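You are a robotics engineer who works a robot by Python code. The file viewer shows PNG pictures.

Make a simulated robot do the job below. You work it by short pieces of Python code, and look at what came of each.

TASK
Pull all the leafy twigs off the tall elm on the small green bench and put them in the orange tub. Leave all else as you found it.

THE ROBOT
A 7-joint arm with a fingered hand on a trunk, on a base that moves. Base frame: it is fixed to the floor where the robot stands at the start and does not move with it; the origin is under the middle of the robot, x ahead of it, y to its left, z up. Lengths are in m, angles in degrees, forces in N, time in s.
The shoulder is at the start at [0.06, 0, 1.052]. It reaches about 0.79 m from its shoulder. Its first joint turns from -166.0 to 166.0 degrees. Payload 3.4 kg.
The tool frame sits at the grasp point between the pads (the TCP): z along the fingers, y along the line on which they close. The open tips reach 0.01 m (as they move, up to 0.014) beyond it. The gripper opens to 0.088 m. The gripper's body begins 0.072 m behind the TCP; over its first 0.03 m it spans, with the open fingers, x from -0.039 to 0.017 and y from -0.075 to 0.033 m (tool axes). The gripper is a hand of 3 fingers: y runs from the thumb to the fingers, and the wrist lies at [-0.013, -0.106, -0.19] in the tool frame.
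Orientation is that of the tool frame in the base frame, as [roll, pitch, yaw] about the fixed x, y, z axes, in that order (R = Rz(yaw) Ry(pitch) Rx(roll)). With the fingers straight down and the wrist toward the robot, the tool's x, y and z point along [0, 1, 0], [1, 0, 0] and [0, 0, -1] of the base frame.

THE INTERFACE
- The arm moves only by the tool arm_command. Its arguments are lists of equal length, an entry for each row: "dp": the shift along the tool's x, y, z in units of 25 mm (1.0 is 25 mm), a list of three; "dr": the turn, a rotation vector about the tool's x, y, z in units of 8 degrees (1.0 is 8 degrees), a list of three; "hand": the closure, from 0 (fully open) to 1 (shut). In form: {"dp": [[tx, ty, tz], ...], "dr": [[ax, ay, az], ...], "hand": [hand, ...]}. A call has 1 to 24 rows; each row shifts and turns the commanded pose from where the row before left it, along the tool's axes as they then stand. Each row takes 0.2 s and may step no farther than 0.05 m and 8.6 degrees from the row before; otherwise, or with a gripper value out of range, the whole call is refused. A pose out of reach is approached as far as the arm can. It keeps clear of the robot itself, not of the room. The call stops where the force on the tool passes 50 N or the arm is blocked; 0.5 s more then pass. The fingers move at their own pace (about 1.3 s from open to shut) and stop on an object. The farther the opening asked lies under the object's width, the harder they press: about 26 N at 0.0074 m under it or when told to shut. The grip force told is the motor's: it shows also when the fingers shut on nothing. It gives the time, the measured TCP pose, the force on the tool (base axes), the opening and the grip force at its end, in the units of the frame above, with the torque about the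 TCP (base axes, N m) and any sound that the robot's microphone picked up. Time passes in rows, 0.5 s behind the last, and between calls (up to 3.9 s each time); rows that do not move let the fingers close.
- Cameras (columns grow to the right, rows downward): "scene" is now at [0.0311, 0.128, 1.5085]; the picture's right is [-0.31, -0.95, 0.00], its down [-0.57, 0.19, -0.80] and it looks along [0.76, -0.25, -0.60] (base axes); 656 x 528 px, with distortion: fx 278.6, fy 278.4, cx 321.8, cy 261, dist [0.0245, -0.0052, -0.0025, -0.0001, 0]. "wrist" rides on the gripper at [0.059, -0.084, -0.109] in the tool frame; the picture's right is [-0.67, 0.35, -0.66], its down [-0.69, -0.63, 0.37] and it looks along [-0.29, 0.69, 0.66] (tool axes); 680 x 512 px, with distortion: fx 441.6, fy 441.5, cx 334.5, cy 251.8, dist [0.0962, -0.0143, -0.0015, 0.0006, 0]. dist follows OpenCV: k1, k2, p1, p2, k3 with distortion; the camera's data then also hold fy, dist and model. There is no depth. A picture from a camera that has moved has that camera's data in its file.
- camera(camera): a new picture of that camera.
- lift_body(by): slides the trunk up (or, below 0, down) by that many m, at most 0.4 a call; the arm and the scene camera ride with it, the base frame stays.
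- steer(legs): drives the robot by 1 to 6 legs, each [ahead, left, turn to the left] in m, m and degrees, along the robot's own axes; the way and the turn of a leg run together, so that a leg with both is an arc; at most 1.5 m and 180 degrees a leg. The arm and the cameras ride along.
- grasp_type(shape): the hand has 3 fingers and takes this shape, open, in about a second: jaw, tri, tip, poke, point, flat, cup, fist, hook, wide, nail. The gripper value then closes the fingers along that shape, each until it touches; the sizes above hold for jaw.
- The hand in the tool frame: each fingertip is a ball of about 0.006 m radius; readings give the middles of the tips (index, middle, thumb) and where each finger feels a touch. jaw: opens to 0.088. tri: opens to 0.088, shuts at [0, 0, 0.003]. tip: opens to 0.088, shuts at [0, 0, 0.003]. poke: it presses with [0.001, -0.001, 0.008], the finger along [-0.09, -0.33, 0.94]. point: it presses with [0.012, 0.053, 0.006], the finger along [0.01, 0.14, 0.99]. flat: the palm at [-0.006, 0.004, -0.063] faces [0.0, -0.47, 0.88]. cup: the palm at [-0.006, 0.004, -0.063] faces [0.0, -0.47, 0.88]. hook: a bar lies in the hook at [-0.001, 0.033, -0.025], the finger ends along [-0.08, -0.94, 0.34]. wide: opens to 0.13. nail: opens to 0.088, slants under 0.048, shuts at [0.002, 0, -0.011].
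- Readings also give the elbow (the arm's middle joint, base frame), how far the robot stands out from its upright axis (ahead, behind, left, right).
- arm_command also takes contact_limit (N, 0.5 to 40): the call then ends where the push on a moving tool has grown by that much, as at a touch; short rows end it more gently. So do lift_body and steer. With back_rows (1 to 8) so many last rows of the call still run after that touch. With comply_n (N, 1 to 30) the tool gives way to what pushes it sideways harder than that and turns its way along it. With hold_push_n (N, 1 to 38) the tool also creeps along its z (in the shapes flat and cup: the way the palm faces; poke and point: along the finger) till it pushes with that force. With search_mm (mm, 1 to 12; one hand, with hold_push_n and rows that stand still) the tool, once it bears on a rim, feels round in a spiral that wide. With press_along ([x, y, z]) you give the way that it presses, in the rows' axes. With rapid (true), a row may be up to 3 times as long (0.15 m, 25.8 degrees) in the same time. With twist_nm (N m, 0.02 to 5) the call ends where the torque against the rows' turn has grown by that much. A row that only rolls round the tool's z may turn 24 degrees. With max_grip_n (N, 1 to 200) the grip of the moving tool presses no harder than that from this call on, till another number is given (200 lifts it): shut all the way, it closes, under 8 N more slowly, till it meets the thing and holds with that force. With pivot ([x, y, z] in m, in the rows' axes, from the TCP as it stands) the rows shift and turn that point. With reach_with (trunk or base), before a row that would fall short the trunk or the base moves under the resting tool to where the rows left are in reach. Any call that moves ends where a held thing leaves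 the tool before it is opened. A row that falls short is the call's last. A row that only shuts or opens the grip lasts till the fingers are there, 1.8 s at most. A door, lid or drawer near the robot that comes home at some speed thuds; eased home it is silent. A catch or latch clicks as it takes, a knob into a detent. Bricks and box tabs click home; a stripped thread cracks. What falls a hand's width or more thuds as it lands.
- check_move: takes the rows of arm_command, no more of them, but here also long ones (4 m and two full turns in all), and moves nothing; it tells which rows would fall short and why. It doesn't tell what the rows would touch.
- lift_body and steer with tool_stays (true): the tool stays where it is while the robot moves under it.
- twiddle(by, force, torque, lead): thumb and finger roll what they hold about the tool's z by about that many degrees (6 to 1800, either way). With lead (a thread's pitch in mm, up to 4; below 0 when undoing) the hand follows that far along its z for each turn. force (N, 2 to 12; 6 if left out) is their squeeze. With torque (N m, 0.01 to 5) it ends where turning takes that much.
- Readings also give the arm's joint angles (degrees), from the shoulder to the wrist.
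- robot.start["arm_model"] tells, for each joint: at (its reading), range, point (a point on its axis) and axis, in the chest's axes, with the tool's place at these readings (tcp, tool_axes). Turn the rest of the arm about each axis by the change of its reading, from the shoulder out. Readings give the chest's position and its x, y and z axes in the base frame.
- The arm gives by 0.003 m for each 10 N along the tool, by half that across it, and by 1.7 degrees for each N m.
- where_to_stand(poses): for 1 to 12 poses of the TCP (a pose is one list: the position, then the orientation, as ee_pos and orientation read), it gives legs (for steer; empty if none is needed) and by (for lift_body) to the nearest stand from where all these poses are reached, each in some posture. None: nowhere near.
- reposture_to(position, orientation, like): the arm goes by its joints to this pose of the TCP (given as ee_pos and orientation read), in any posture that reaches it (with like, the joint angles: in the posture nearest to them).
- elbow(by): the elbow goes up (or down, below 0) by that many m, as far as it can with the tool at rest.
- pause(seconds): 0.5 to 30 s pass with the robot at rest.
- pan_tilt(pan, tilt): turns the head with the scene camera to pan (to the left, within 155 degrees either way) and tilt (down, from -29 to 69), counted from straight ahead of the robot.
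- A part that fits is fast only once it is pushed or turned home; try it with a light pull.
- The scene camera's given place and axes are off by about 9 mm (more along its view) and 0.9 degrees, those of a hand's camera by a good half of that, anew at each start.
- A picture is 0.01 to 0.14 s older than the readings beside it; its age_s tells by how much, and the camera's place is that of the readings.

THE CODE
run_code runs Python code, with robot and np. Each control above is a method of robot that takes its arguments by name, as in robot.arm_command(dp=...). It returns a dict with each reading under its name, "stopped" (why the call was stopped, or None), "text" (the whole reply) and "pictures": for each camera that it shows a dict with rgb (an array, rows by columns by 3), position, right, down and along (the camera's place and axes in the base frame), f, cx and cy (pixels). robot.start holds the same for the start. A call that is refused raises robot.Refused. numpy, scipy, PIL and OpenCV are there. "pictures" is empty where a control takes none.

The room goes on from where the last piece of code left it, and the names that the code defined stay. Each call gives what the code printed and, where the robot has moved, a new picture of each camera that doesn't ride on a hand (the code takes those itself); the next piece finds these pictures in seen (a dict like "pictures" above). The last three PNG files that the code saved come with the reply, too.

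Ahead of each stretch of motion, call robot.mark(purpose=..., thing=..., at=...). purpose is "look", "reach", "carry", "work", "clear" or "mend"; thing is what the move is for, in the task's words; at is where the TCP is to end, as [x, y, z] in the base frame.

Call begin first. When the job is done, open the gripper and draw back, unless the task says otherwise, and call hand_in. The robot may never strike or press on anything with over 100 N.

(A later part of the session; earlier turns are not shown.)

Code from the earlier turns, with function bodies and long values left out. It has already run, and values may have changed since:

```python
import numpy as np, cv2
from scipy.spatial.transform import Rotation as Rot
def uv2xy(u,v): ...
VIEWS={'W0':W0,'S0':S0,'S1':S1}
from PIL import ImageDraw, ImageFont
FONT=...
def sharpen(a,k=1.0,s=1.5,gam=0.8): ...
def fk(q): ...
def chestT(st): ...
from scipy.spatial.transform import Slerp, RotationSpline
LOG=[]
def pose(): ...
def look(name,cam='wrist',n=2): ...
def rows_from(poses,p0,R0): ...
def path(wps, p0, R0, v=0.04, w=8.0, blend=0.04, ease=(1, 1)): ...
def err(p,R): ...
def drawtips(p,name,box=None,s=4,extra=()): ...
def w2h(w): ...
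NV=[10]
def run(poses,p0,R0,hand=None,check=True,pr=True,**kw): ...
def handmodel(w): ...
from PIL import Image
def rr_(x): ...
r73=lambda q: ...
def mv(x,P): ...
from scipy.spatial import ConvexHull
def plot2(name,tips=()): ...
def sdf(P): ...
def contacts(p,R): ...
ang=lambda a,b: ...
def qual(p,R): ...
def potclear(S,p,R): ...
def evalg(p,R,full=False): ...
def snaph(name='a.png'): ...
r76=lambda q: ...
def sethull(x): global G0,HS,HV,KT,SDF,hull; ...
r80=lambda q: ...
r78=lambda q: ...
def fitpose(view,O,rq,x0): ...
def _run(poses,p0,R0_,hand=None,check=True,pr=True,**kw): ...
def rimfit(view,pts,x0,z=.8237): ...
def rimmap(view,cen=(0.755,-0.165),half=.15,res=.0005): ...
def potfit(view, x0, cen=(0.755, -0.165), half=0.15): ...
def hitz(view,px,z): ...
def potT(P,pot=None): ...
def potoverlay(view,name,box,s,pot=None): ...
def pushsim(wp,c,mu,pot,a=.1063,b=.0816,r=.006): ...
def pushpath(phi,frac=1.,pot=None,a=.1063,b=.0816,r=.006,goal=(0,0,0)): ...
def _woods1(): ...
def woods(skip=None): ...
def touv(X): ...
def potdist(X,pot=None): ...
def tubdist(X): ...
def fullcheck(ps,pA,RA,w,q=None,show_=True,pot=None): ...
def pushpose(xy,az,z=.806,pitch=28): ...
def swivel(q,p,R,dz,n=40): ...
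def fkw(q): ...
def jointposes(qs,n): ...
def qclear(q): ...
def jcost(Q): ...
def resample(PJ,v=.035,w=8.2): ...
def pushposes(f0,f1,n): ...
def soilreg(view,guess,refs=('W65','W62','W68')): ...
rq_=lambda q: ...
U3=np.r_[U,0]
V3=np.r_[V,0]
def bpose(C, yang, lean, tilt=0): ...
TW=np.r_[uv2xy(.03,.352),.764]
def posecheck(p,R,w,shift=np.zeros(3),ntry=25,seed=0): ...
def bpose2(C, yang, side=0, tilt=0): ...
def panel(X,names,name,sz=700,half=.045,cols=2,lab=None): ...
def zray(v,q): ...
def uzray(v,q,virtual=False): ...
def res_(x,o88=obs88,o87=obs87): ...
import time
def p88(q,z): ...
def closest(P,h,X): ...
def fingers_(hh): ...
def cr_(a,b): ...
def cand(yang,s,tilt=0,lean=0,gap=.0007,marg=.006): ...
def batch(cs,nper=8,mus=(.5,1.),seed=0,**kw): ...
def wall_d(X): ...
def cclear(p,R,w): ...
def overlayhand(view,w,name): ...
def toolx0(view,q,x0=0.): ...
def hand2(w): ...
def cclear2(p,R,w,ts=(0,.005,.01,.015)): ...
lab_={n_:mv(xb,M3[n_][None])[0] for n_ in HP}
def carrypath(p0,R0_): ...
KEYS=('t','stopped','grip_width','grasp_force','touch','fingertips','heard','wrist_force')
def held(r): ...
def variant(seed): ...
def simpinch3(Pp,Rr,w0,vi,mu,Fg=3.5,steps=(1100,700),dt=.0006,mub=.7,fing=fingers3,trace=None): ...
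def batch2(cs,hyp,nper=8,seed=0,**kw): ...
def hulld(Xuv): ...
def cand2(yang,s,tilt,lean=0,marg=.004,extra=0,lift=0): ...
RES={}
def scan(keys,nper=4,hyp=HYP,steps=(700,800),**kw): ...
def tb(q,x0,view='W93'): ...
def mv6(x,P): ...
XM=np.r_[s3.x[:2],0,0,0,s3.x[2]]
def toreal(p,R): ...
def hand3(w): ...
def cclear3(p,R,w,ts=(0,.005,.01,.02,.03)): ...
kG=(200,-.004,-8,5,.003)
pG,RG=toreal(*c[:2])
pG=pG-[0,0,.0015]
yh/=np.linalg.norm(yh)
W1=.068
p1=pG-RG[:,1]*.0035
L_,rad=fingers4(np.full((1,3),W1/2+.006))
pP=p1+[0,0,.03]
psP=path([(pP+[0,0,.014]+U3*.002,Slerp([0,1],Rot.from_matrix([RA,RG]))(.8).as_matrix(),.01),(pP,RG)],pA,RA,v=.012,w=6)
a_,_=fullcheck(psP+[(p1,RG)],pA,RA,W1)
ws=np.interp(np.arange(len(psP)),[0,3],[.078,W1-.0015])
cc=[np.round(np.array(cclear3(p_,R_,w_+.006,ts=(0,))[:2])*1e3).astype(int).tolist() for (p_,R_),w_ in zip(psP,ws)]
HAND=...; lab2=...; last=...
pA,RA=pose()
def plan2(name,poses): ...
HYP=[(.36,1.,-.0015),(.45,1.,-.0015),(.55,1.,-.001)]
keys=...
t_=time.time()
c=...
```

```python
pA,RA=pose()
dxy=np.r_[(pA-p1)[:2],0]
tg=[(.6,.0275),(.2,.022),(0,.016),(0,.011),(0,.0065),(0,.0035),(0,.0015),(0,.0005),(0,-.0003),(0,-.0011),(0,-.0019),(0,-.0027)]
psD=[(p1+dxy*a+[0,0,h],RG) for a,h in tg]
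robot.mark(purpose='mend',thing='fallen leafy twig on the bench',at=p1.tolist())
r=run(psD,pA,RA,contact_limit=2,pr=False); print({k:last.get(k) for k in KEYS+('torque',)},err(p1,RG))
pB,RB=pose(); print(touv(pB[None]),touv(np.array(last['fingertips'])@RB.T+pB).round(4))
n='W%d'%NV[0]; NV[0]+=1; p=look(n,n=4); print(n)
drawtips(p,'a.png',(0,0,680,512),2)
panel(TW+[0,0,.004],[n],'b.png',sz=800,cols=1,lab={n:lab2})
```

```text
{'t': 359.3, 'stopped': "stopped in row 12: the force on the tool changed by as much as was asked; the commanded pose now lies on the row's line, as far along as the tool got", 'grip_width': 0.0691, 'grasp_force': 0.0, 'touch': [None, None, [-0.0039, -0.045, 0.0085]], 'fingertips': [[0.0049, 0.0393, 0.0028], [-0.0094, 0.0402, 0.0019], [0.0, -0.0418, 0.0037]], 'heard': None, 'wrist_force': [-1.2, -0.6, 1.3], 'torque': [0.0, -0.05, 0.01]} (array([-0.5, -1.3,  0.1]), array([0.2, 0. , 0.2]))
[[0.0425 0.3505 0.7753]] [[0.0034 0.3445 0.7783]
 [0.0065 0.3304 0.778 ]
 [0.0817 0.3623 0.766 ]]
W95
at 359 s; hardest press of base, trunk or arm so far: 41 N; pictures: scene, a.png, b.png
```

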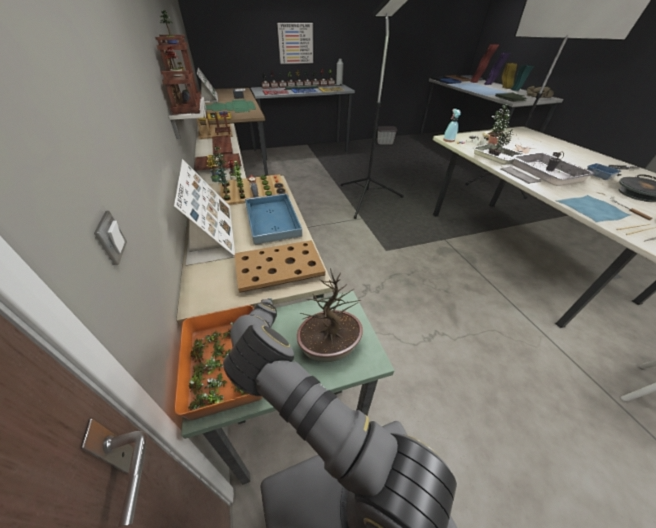

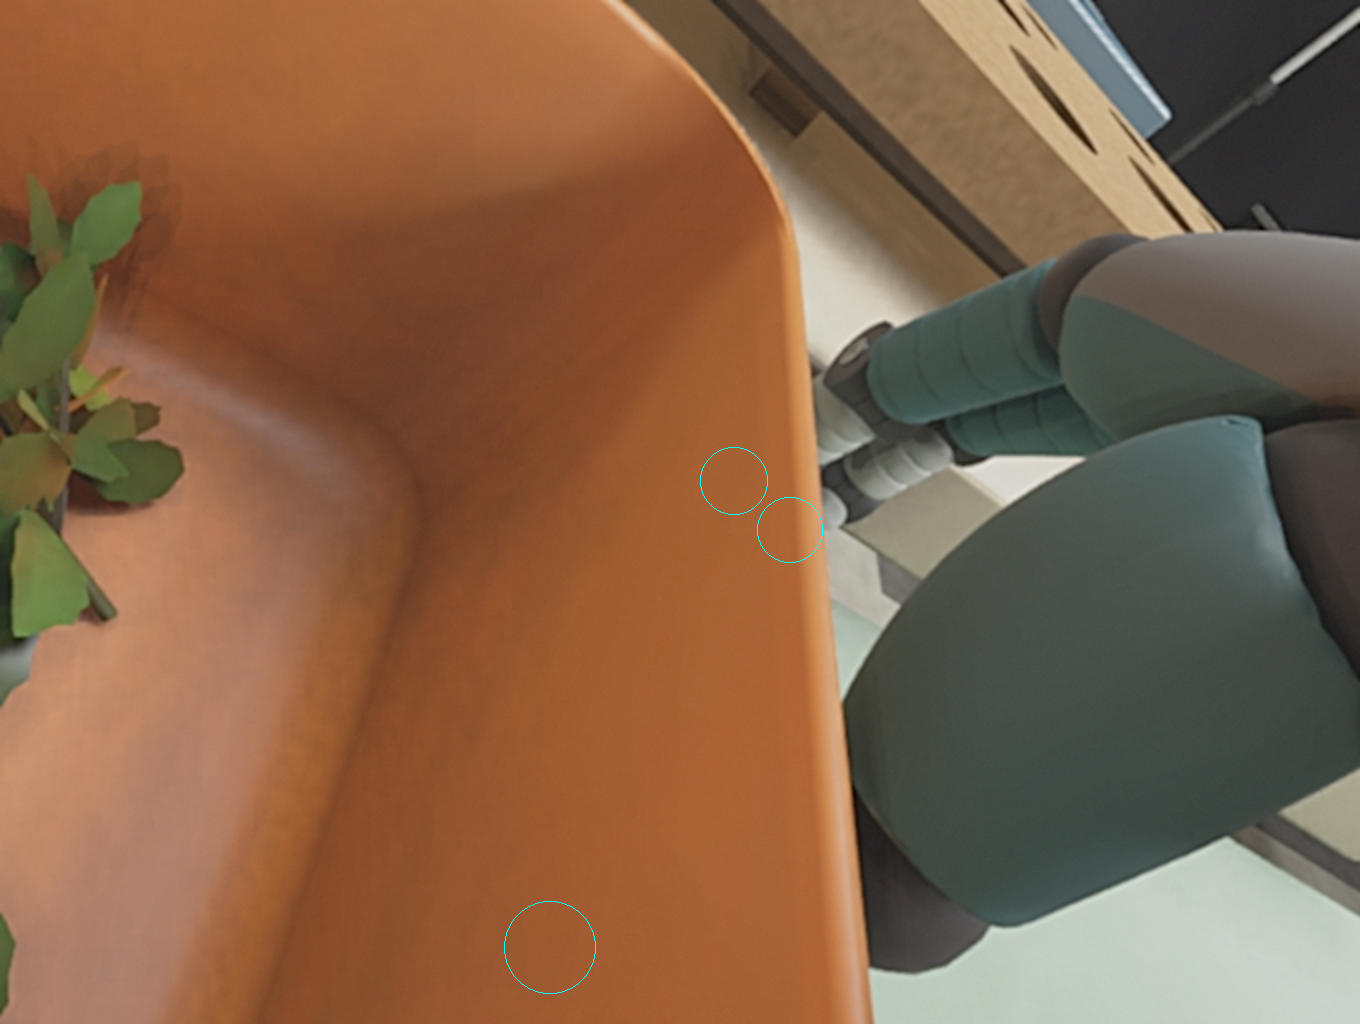

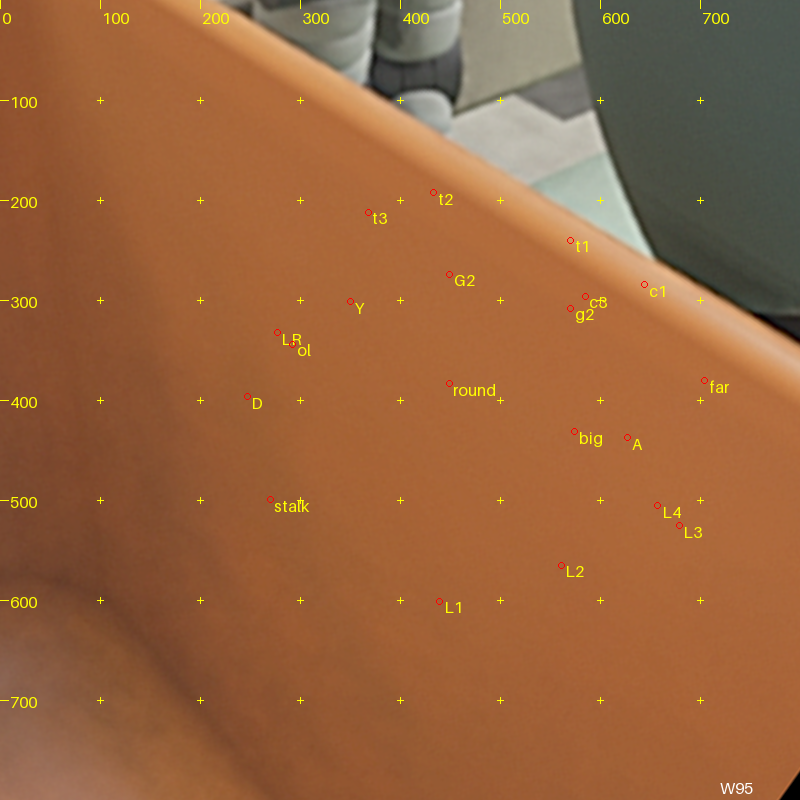

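```python
pB,RB=pose()
sh=np.r_[(pG-pB)[:2],0]*.85; pC=pB+sh+[0,0,-.0002]
psK=[(pB+sh*a+[0,0,h],RB) for a,h in((.15,.0003),(.45,.0003),(.75,.0001),(1,-.0002),(1,-.0002),(1,-.0002))]
pT=np.r_[uv2xy(.078,.438),.818]
def carrypath2(p0,R_):
    lift=[(p0+[0,0,h]+(U3-V3)*dv,R_) for h,dv in((.0012,0),(.0035,0),(.007,.0005),(.013,.001),(.022,.0025),(.034,.004))]
    return lift+path([(np.r_[uv2xy(.05,.345),.882],R_,.03),(np.r_[uv2xy(.078,.438),.882],R_,.035),(pT,R_)],*lift[-1],v=.02,w=6,ease=(0,1))
psC=carrypath2(pC,RB); a_,_=fullcheck(psC,pB,RB,.05,show_=False); print('rows',len(psC),(a_[:,:6].min(0)*1e3).round(),a_[:,6].max())
twT=(np.array(list(lab2.values()))-pC)@RB; print('twig-tub',[int(np.abs(tubdist(twT@R_.T+p_)).min()*1e3) for p_,R_ in psC])
dp,dr=rows_from(psC,pB,RB); ck=robot.check_move(dp=dp,dr=dr,hand=[HAND]*len(dp))['text']; print(ck[:60])
def offs(r): return [None if t is None else np.round((np.array(t)-np.array(f))*1e3).astype(int).tolist() for t,f in zip(r.get('touch') or [None]*3,r['fingertips'])]
if ck.startswith('every row') and a_[:,:6].min()>0:
    robot.mark(purpose='mend',thing='fallen leafy twig on the bench',at=pC.tolist())
    dp,dr=rows_from(psK,pB,RB); last=robot.arm_command(dp=dp,dr=dr,hand=[1.]*len(dp),max_grip_n=3.5); HAND=1.; LOG.append(last); print({k:last.get(k) for k in KEYS},offs(last))
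    for i in range(2):
        if held(last) or last['grip_width']<.03 or last['stopped']: break
        last=robot.arm_command(dp=[[0,0,0]]*2,dr=[[0,0,0]]*2,hand=[1.]*2); LOG.append(last); print({k:last.get(k) for k in KEYS},offs(last))
    if held(last) and not last['stopped']:
        robot.mark(purpose='carry',thing='leafy twig to the orange tub',at=pT.tolist())
        r=run(psC,pC,RB,hand=1.,check=False,pr=False); print({k:last.get(k) for k in KEYS+('ee_pos',)},offs(last))
n='W%d'%NV[0]; NV[0]+=1; p=look(n,n=1); print(n); drawtips(p,'a.png',(0,0,680,512),2)
```

```text
rows 18 [ 33.  75.  18.   6.  47. 105.] 0.00015152440249286352
twig-tub [19, 19, 19, 20, 21, 23, 23, 26, 37, 45, 47, 44, 45, 40, 27, 16, 16, 16]
every row is in reach
fingertips at the last pose, as now be
{'t': 361.9, 'stopped': None, 'grip_width': 0.0383, 'grasp_force': 3.3, 'touch': [[0.0034, 0.0172, 0.0059], [-0.0092, 0.0209, 0.0057], [-0.0022, -0.0262, 0.0053]], 'fingertips': [[0.0056, 0.0223, 0.003], [-0.0096, 0.0249, 0.0028], [0.0005, -0.0274, 0.0012]], 'heard': None, 'wrist_force': [0.4, -2.5, 3.9]} [[-2, -5, 3], [0, -4, 3], [-3, 1, 4]]
{'t': 366.0, 'stopped': None, 'grip_width': 0.0377, 'grasp_force': 3.7, 'touch': [[0.0035, 0.0171, 0.0051], [-0.0086, 0.0218, 0.0045], [-0.0019, -0.0294, 0.0078]], 'fingertips': [[0.0057, 0.0213, 0.0034], [-0.0096, 0.0249, 0.0028], [0.0005, -0.0274, 0.0012]], 'heard': None, 'wrist_force': [0.0, -0.5, -0.9], 'ee_pos': [0.7586, -0.4551, 0.8177]} [[-2, -4, 2], [1, -3, 2], [-2, -2, 7]]
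W96
at 366 s; hardest press of base, trunk or arm so far: 41 N; pictures: scene, a.png
```

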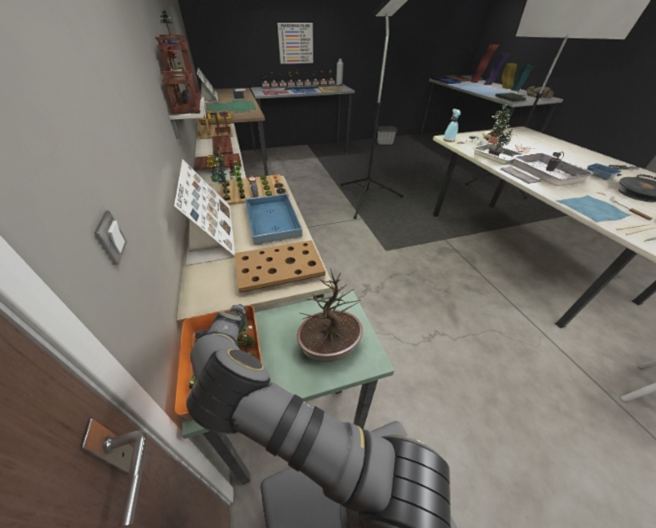

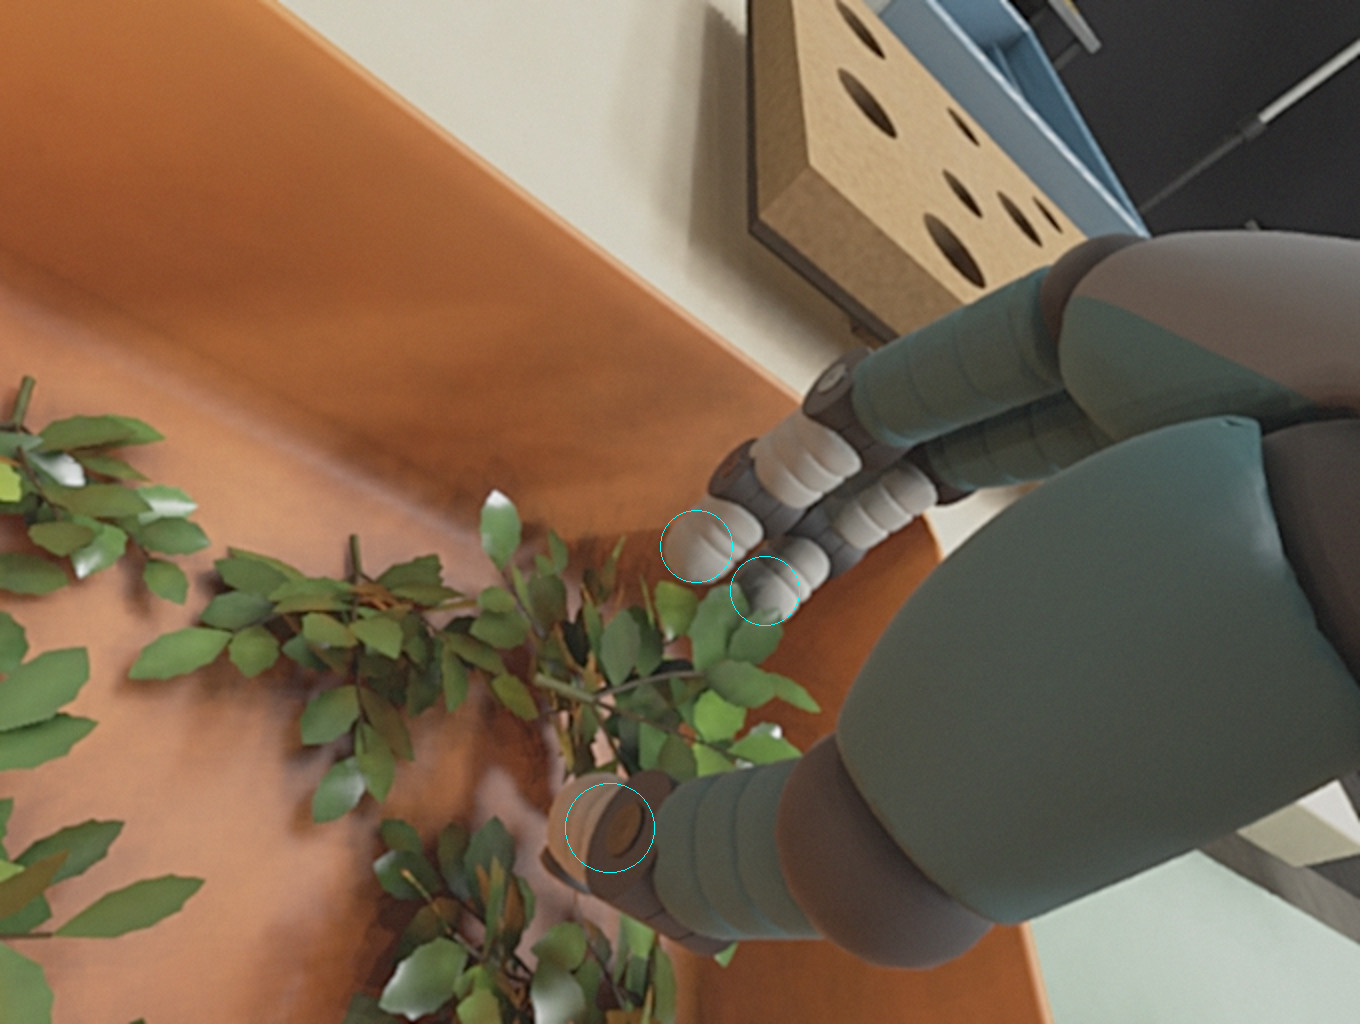

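```python
pA,RA=pose()
pE=np.r_[uv2xy(.20,.405),.99]
psE=path([(pA+[0,0,.075],RA,.035),(pE,RA)],pA,RA,v=.028,w=6)
a_,_=fullcheck(psE,pA,RA,.07)
dp,dr=rows_from(psE,pA,RA); print(robot.check_move(dp=dp,dr=dr,hand=[HAND]*len(dp))['text'][:60])
S=handmodel(.066); print('open clearance',(tubdist(S[:,:3]@RA.T+pA)-S[:,3]).min())
robot.mark(purpose='clear',thing='leafy twig in the orange tub',at=pE.tolist())
last=robot.arm_command(dp=[[0,0,0]],dr=[[0,0,0]],hand=[w2h(.064)],max_grip_n=200); HAND=w2h(.064); LOG.append(last); print({k:last.get(k) for k in KEYS})
n='W%d'%NV[0]; NV[0]+=1; p=look(n,n=3); print(n); drawtips(p,'a.png',(0,0,680,512),2)
```

```text
rows 11 min mm wood/pot/tub/bench/wall/handle [122. 160.  10.  49.  47. 106.] ikerr 0.0002
   [122 160  10  49  47 106] [-52  68 -39  80  -8  10  72] [0.46 0.42 1.18]
   [127 166  21  63  47 114] [-52  66 -39  81  -8  11  71] [0.46 0.41 1.19]
   [131 178  38  85  48 127] [-52  62 -39  82  -9  12  69] [0.47 0.41 1.2 ]
   [136 183  62 109  49 140] [-53  57 -39  85 -10  13  68] [0.47 0.4  1.22]
   [140 184  81 131  52 150] [-55  52 -40  90 -11  14  67] [0.49 0.4  1.24]
   [140 183  96 148  57 156] [-59  48 -43  96 -11  13  68] [0.51 0.4  1.26]
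   [139 181 109 163  62 161] [-64  43 -46 102 -13  13  68] [0.52 0.39 1.27]
   [139 182 121 178  67 163] [-69  39 -51 107 -14  13  69] [0.54 0.39 1.29]
   [132 186 135 194  72 154] [-76  35 -56 112 -16  14  69] [0.56 0.38 1.3 ]
   [126 191 147 207  77 148] [-82  32 -61 116 -17  15  70] [0.58 0.37 1.31]
   [123 195 154 216  79 145] [-87  30 -65 118 -19  15  71] [0.59 0.36 1.32]
   [122 197 157 218  80 144] [-88  29 -66 119 -19  16  71] [0.6  0.36 1.32]
every row is in reach
fingertips at the last pose, as now be
open clearance 0.00913751762239377
{'t': 367.3, 'stopped': None, 'grip_width': 0.0648, 'grasp_force': 0.0, 'touch': None, 'fingertips': [[0.0053, 0.0385, 0.0032], [-0.0098, 0.0389, 0.0026], [-0.0002, -0.0405, 0.0024]], 'heard': None, 'wrist_force': [-0.1, -0.4, 0.1]}
W97
at 367 s; hardest press of base, trunk or arm so far: 41 N; pictures: scene, a.png
```

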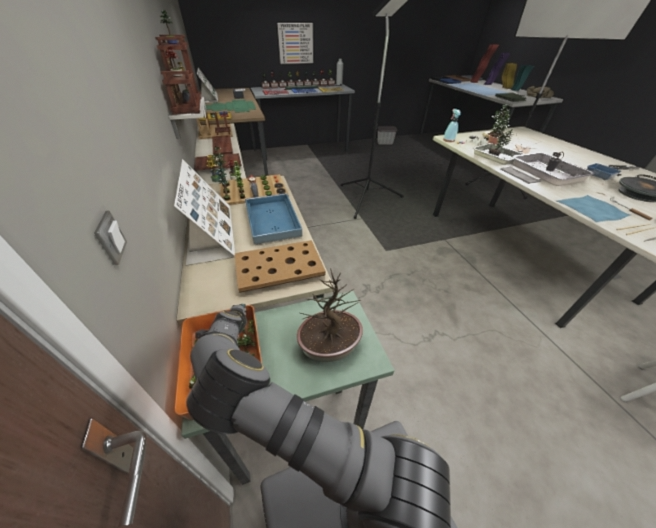

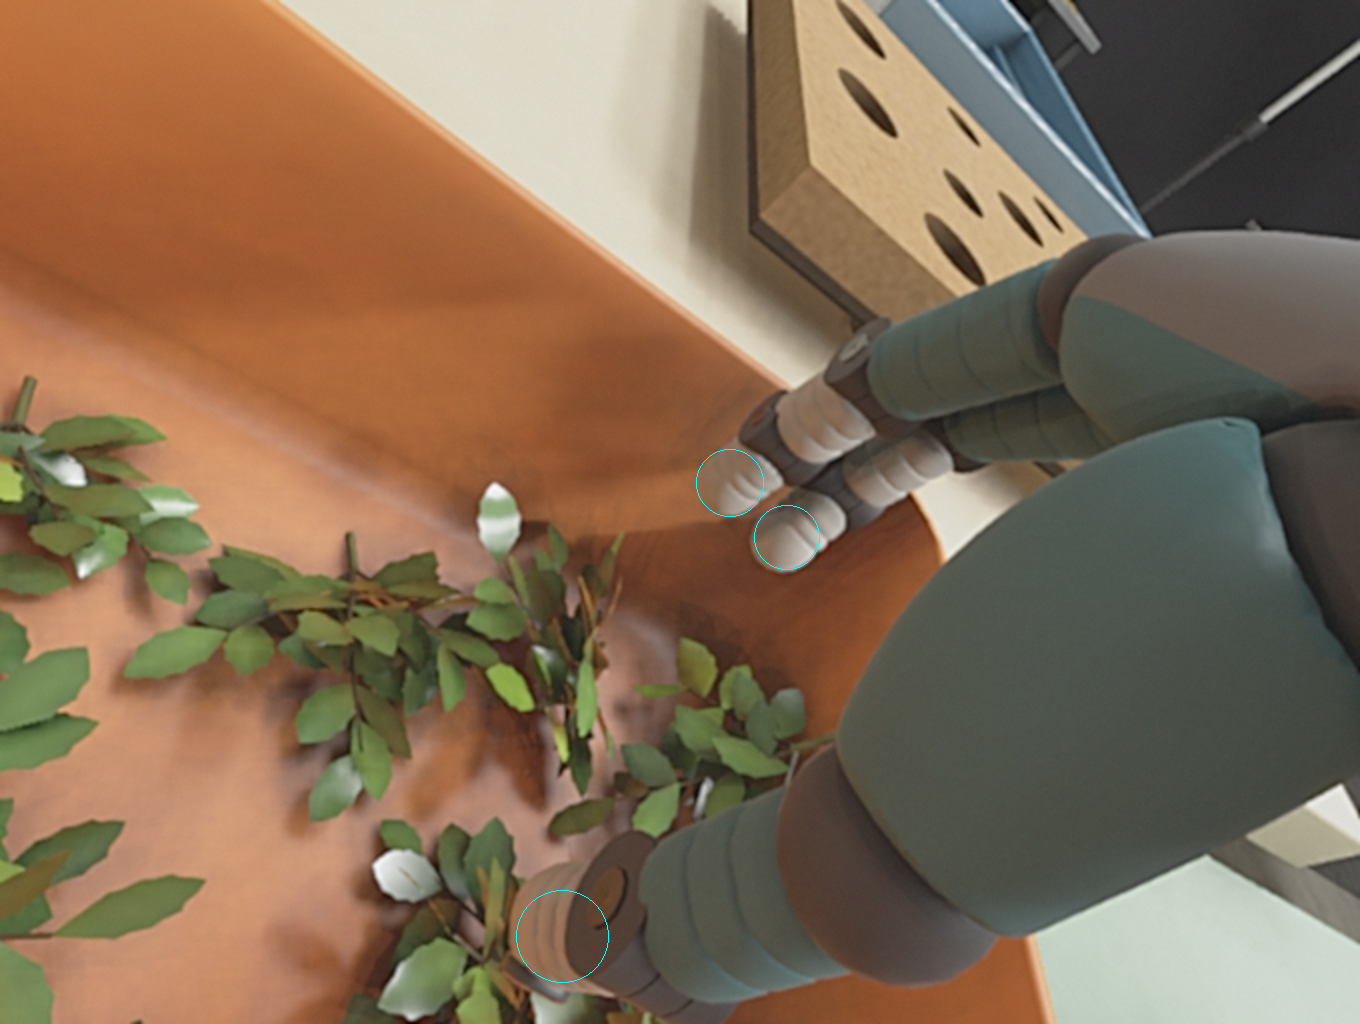

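```python
pA,RA=pose(); sc=look('S26','scene',1); cam=np.array(sc['position']); print(touv(cam[None]))
G=np.array([[*uv2xy(u_,v_),.775] for u_ in np.linspace(.035,.295,10) for v_ in np.linspace(.41,.585,8)])
for uvz in((.20,.405,.99),(.06,.37,.99),(.05,.36,1.02),(.08,.36,1.0),(.04,.37,.96),(.10,.37,1.03)):
    pE=np.r_[uv2xy(*uvz[:2]),uvz[2]]; psE=path([(pA+[0,0,.075],RA,.035),(pE,RA)],pA,RA,v=.028,w=6); a_,q_=fullcheck(psE,pA,RA,.085,show_=False)
    c_,A=chestT(last); J=fk(q_)[2]@A.T+c_; S=handmodel(.085); X=np.vstack([S[:,:3]@RA.T+pE,np.linspace(J[3],J[5],14),np.linspace(J[1],J[3],10)]); r_=np.r_[S[:,3]*.8,np.linspace(.055,.04,14),np.full(10,.055)]
    d=G-cam; d/=np.linalg.norm(d,axis=1)[:,None]; e=X-cam; dist=np.sqrt(np.maximum((e**2).sum(1)[None]-(d@e.T)**2,0))
    print(uvz,'visible %.2f'%((dist-r_).min(1)>0).mean(),'min',(a_[:,:6].min(0)*1e3).round(),'end',(a_[-1,:6]*1e3).round(),a_[-1,7:14].round())
```

```text
[[0.6615 0.3468 1.5593]]
(0.2, 0.405, 0.99) visible 0.10 min [122. 160.   6.  48.  47. 106.] end [123. 197. 156. 217.  80. 144.] [-88.  29. -66. 119. -19.  16.  71.]
(0.06, 0.37, 0.99) visible 0.70 min [122. 160.   7.  48.  47. 107.] end [133. 195. 153. 217. 115. 246.] [-41.  39. -33.  88. -13.  20.  52.]
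(0.05, 0.36, 1.02) visible 0.85 min [122. 159.   6.  48.  47. 106.] end [146. 217. 184. 247. 125. 261.] [-37.  36. -30.  84. -12.  24.  48.]
(0.08, 0.36, 1.0) visible 0.70 min [122. 160.   6.  48.  47. 106.] end [125. 194. 164. 227. 125. 253.] [-44.  34. -36.  94. -14.  18.  53.]
(0.04, 0.37, 0.96) visible 0.72 min [122. 159.   6.  48.  47. 106.] end [123. 179. 123. 187. 115. 233.] [-37.  45. -30.  82. -12.  18.  53.]
(0.1, 0.37, 1.03) visible 0.65 min [122. 160.   6.  48.  47. 106.] end [140. 221. 193. 257. 115. 255.] [-51.  28. -40.  97. -16.  22.  54.]
at 367 s; hardest press of base, trunk or arm so far: 41 N; pictures: none, as the robot has not moved
```

```python
pA,RA=pose(); pE=np.r_[uv2xy(.06,.355),1.03]
psE=path([(pA+[0,0,.08],RA,.04),(pE,RA)],pA,RA,v=.028,w=6); a_,_=fullcheck(psE,pA,RA,.066,show_=False); print(len(psE),(a_[:,:6].min(0)*1e3).round())
robot.mark(purpose='clear',thing='leafy twigs in the orange tub',at=pE.tolist())
r=run(psE,pA,RA,hand=np.interp(np.arange(len(psE)),[3,7],[HAND,0.])); print({k:last.get(k) for k in KEYS})
n='W%d'%NV[0]; NV[0]+=1; p=look(n,n=4); print(n); drawtips(p,'a.png',(0,0,680,512),2)
ps_=look('S27','scene',10)
panel({'S27':np.r_[uv2xy(.166,.5),.78],'Sx331':np.r_[uv2xy(.166,.5),.78]},['S27','Sx331'],'b.png',sz=850,half=.16)
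panel({'S27':np.r_[uv2xy(.19,.165),.9],'S6':np.r_[uv2xy(.19,.165),.9]},['S27','S6'],'c.png',sz=850,half=.2)
```

```text
11 [122. 160.  11.  49.  47. 106.]
{'t': 370.0, 'ee_pos': [0.7086, -0.387, 1.0311], 'orientation': [172.1, -5.0, -78.0], 'wrist_force': [0.2, -0.2, 0.0], 'torque': [0.02, -0.02, 0.01], 'grip_width': 0.0859, 'grasp_force': 0.0, 'fingertips': [[0.0057, 0.0494, 0.0016], [-0.0083, 0.0499, 0.0046], [-0.0004, -0.0501, 0.0013]], 'joint angles': [-38.5, 33.3, -31.8, 86.9, -11.2, 24.1, 46.7], 'elbow': [1.0673, -0.1591, 1.3047], "joints allow a turn about the tool's z of": [70.0, -110.0], 'hardest press of base, trunk or arm so far': '41 N', 'stops so far': 1}
{'t': 370.0, 'stopped': None, 'grip_width': 0.0859, 'grasp_force': 0.0, 'touch': None, 'fingertips': [[0.0057, 0.0494, 0.0016], [-0.0083, 0.0499, 0.0046], [-0.0004, -0.0501, 0.0013]], 'heard': None, 'wrist_force': [0.2, -0.2, 0.0]}
W98
at 370 s; hardest press of base, trunk or arm so far: 41 N; pictures: scene, a.png, b.png, c.png
```

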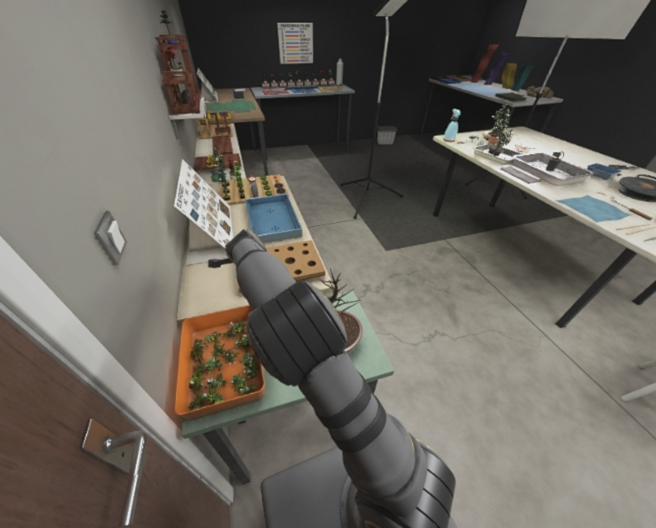

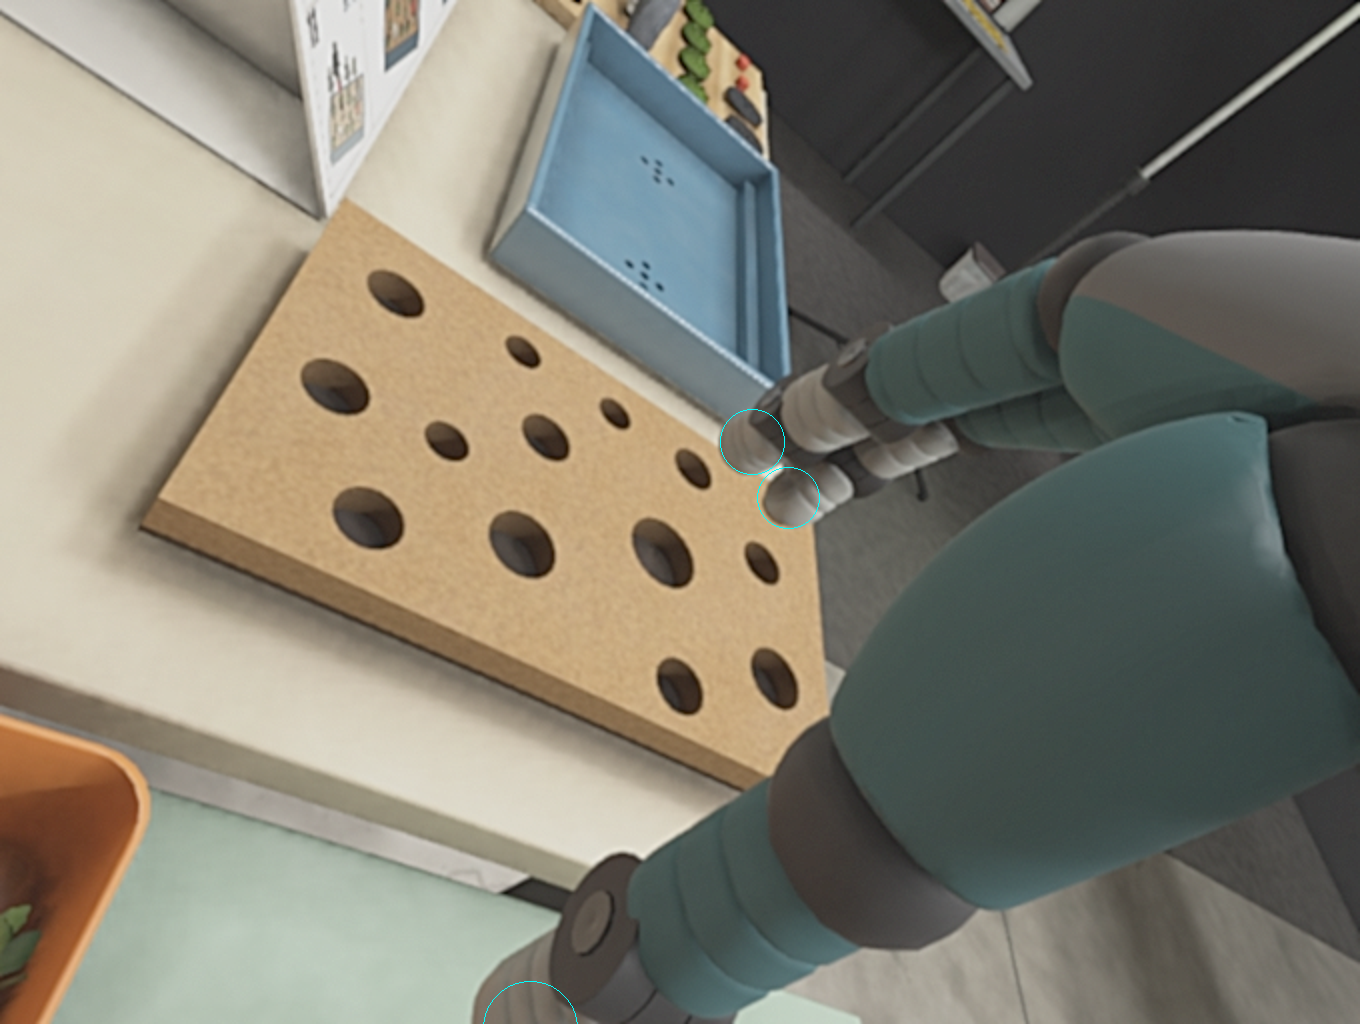

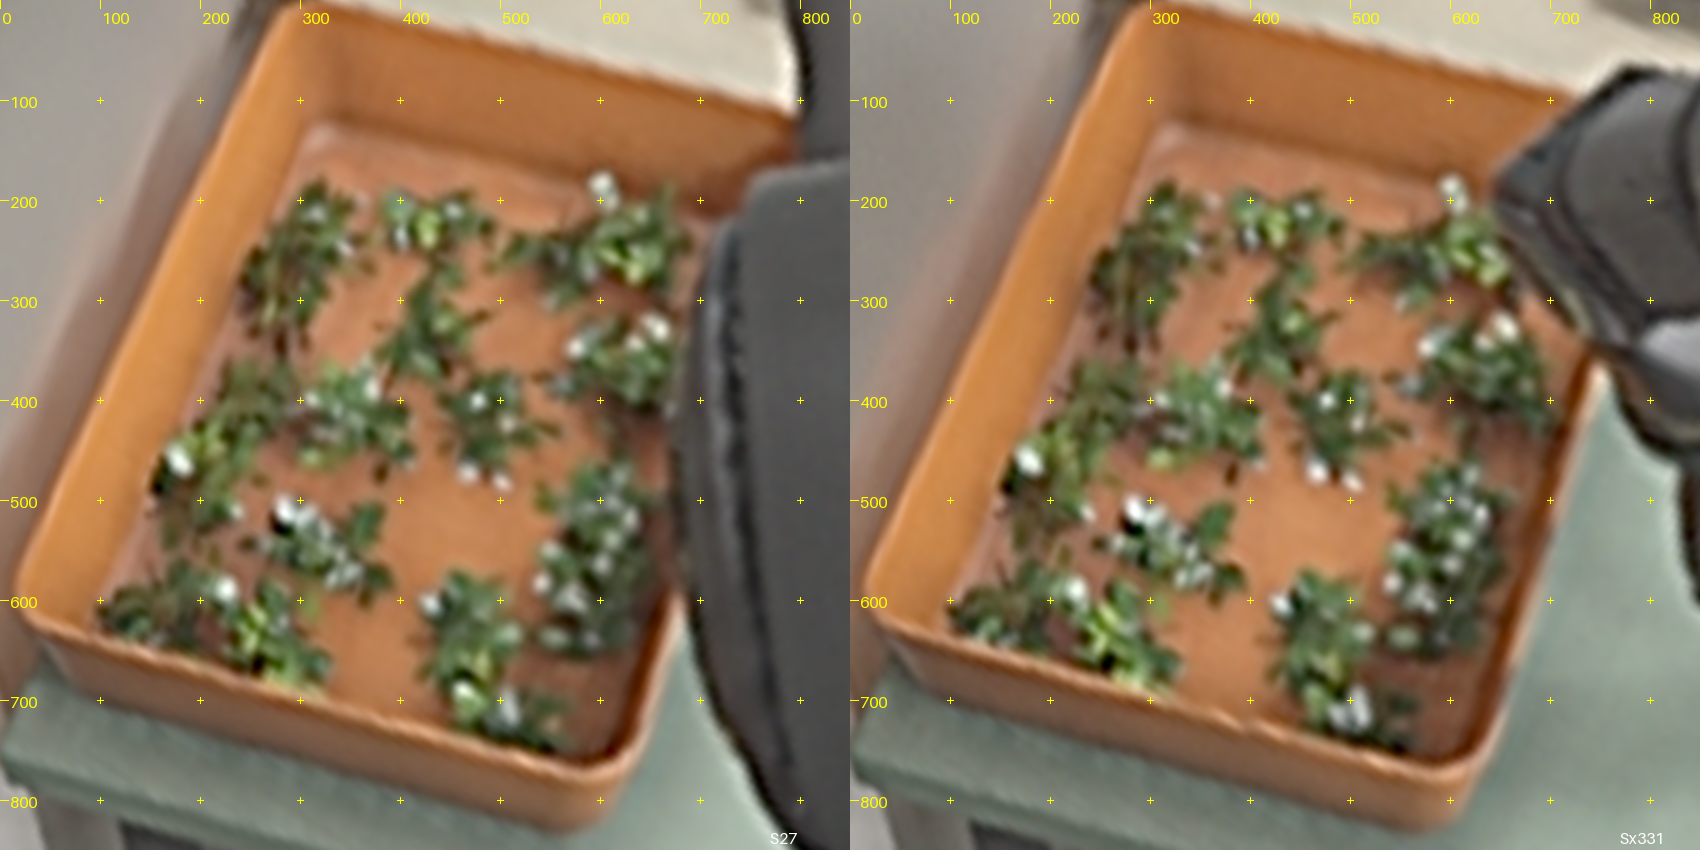

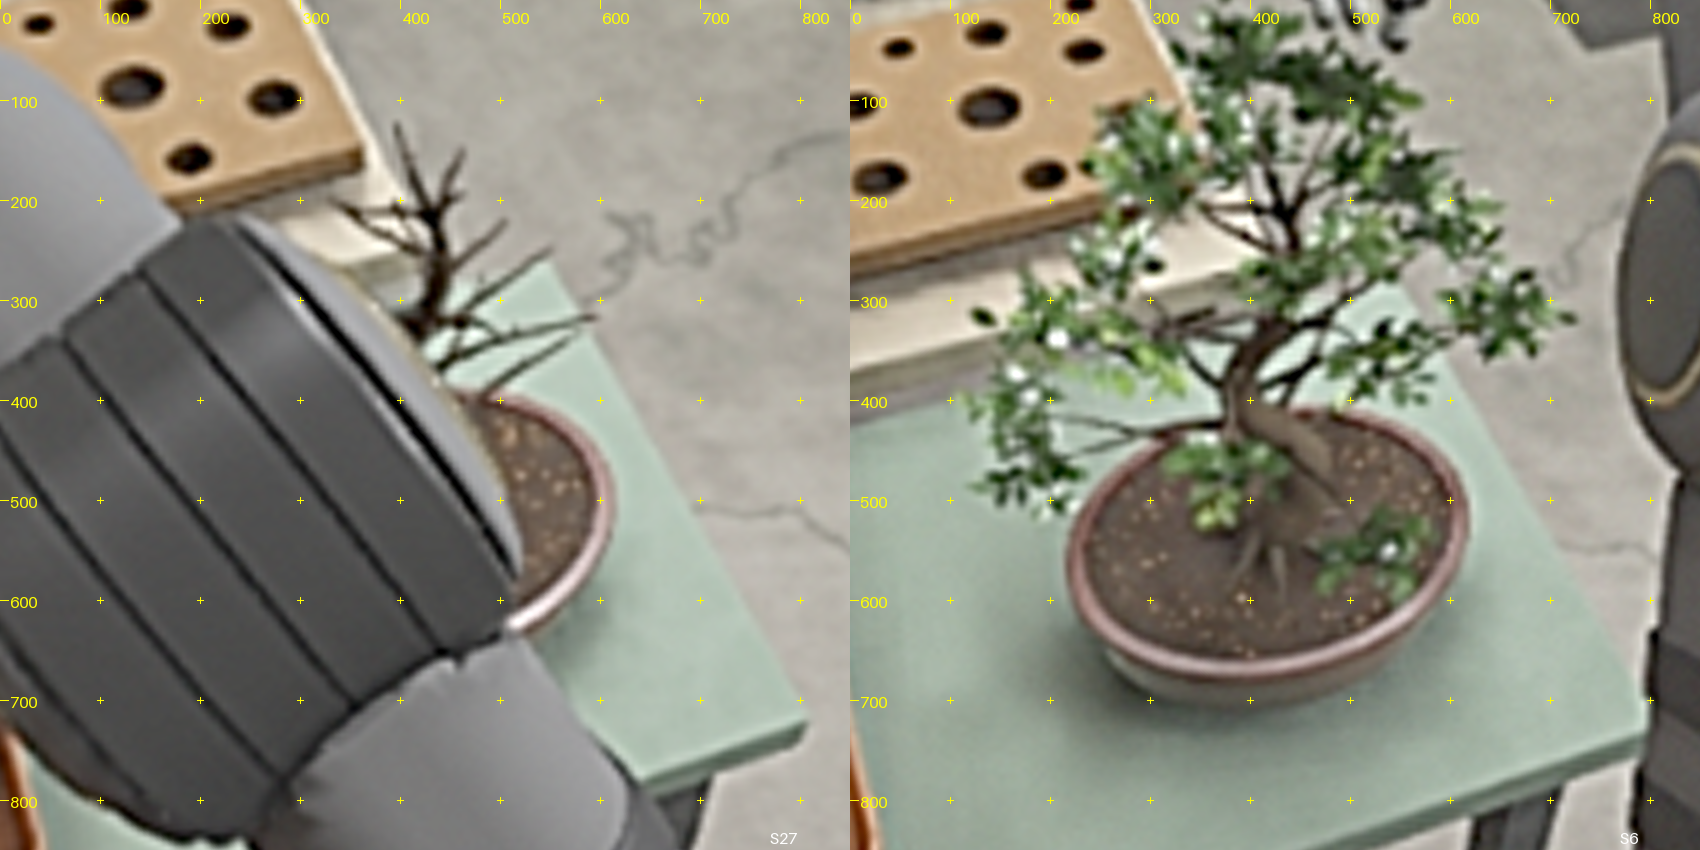

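```python
X_=np.r_[uv2xy(.17,.26),.85]
panel({'S26':X_,'S7':X_},['S26','S7'],'a.png',sz=850,half=.3)
Image.fromarray(sharpen(VIEWS['S26']['rgb'],.6,gam=.9).astype('uint8')).resize((1312,1056),Image.BICUBIC).save('b.png')
r_=robot.camera(camera='scene'); print({k:r_.get(k) for k in('t','grip_width','touch','heard','hardest press of base, trunk or arm so far')})
```

```text
{'t': None, 'grip_width': None, 'touch': None, 'heard': None, 'hardest press of base, trunk or arm so far': None}
at 370 s; hardest press of base, trunk or arm so far: 41 N; pictures: a.png, b.png
```

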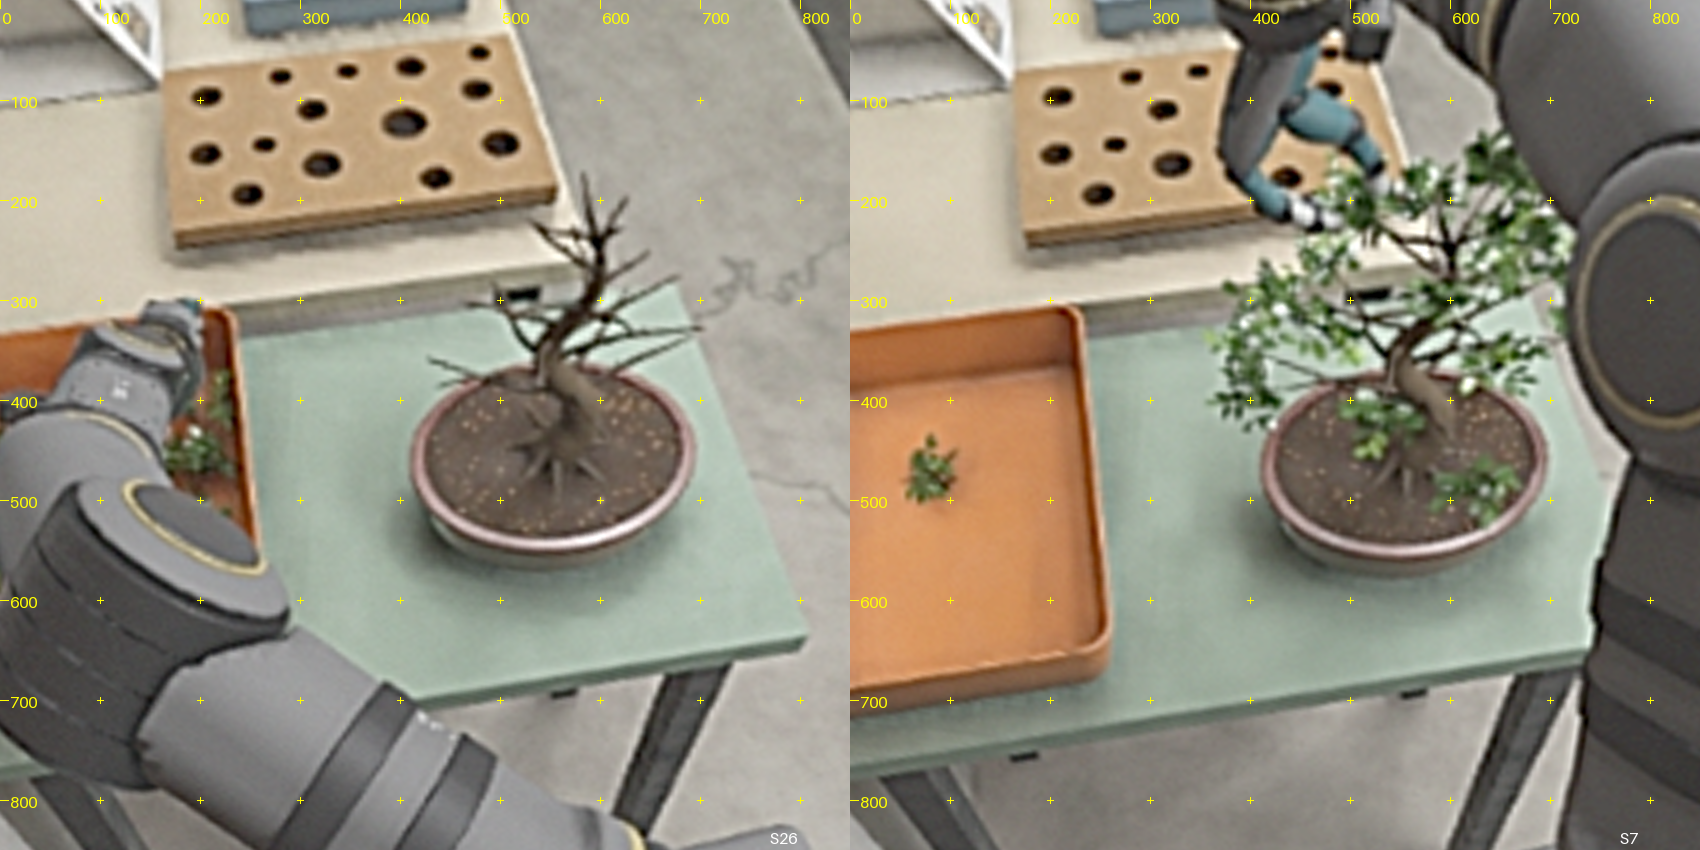

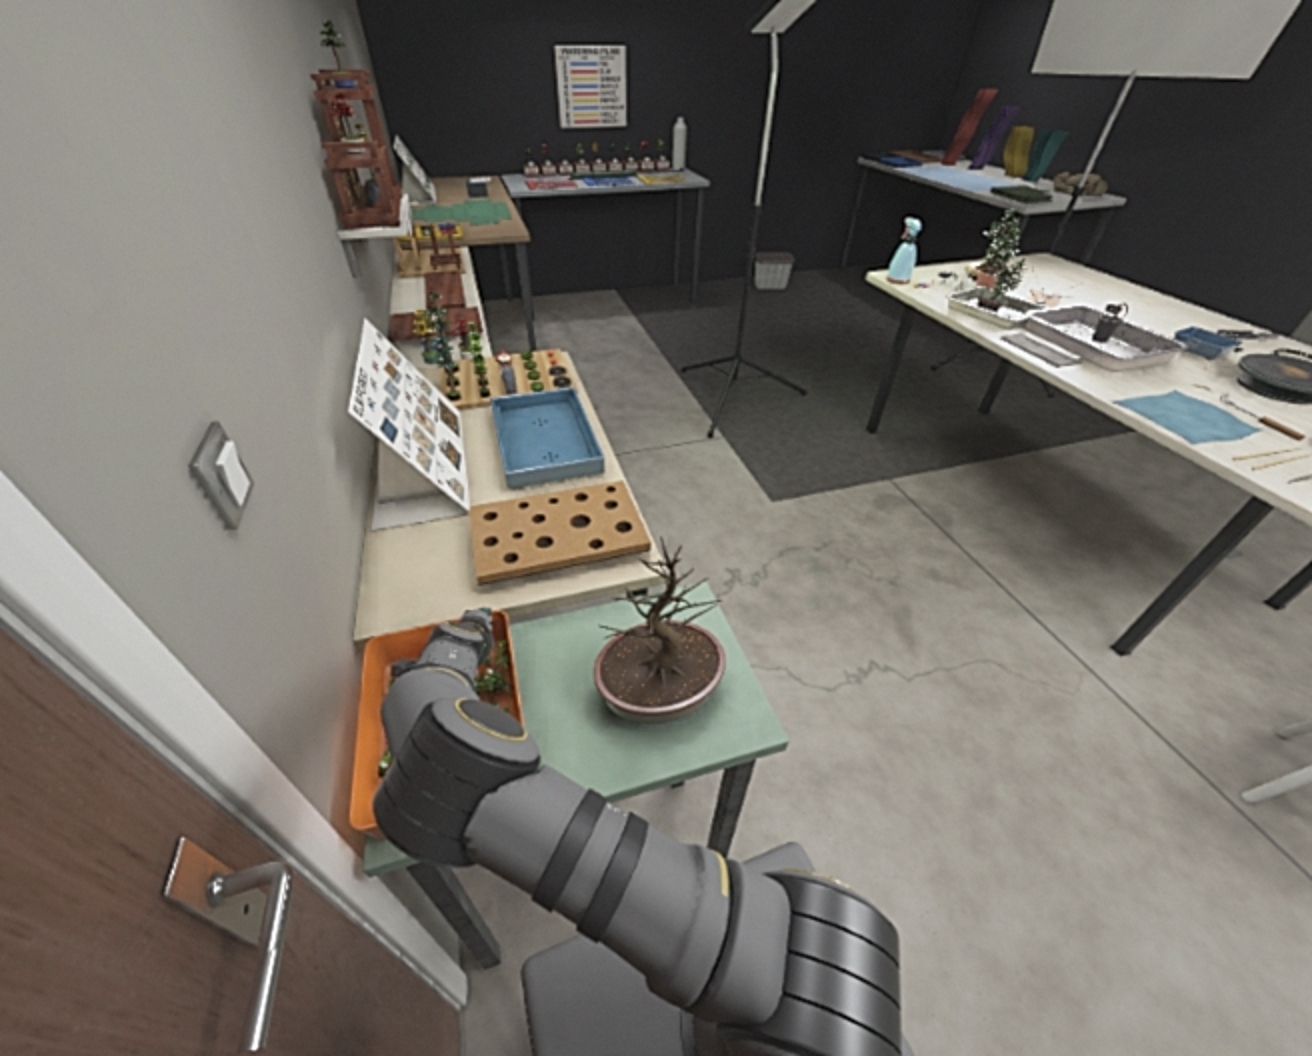

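Request:
hand_in()

```text
Handed in.
```

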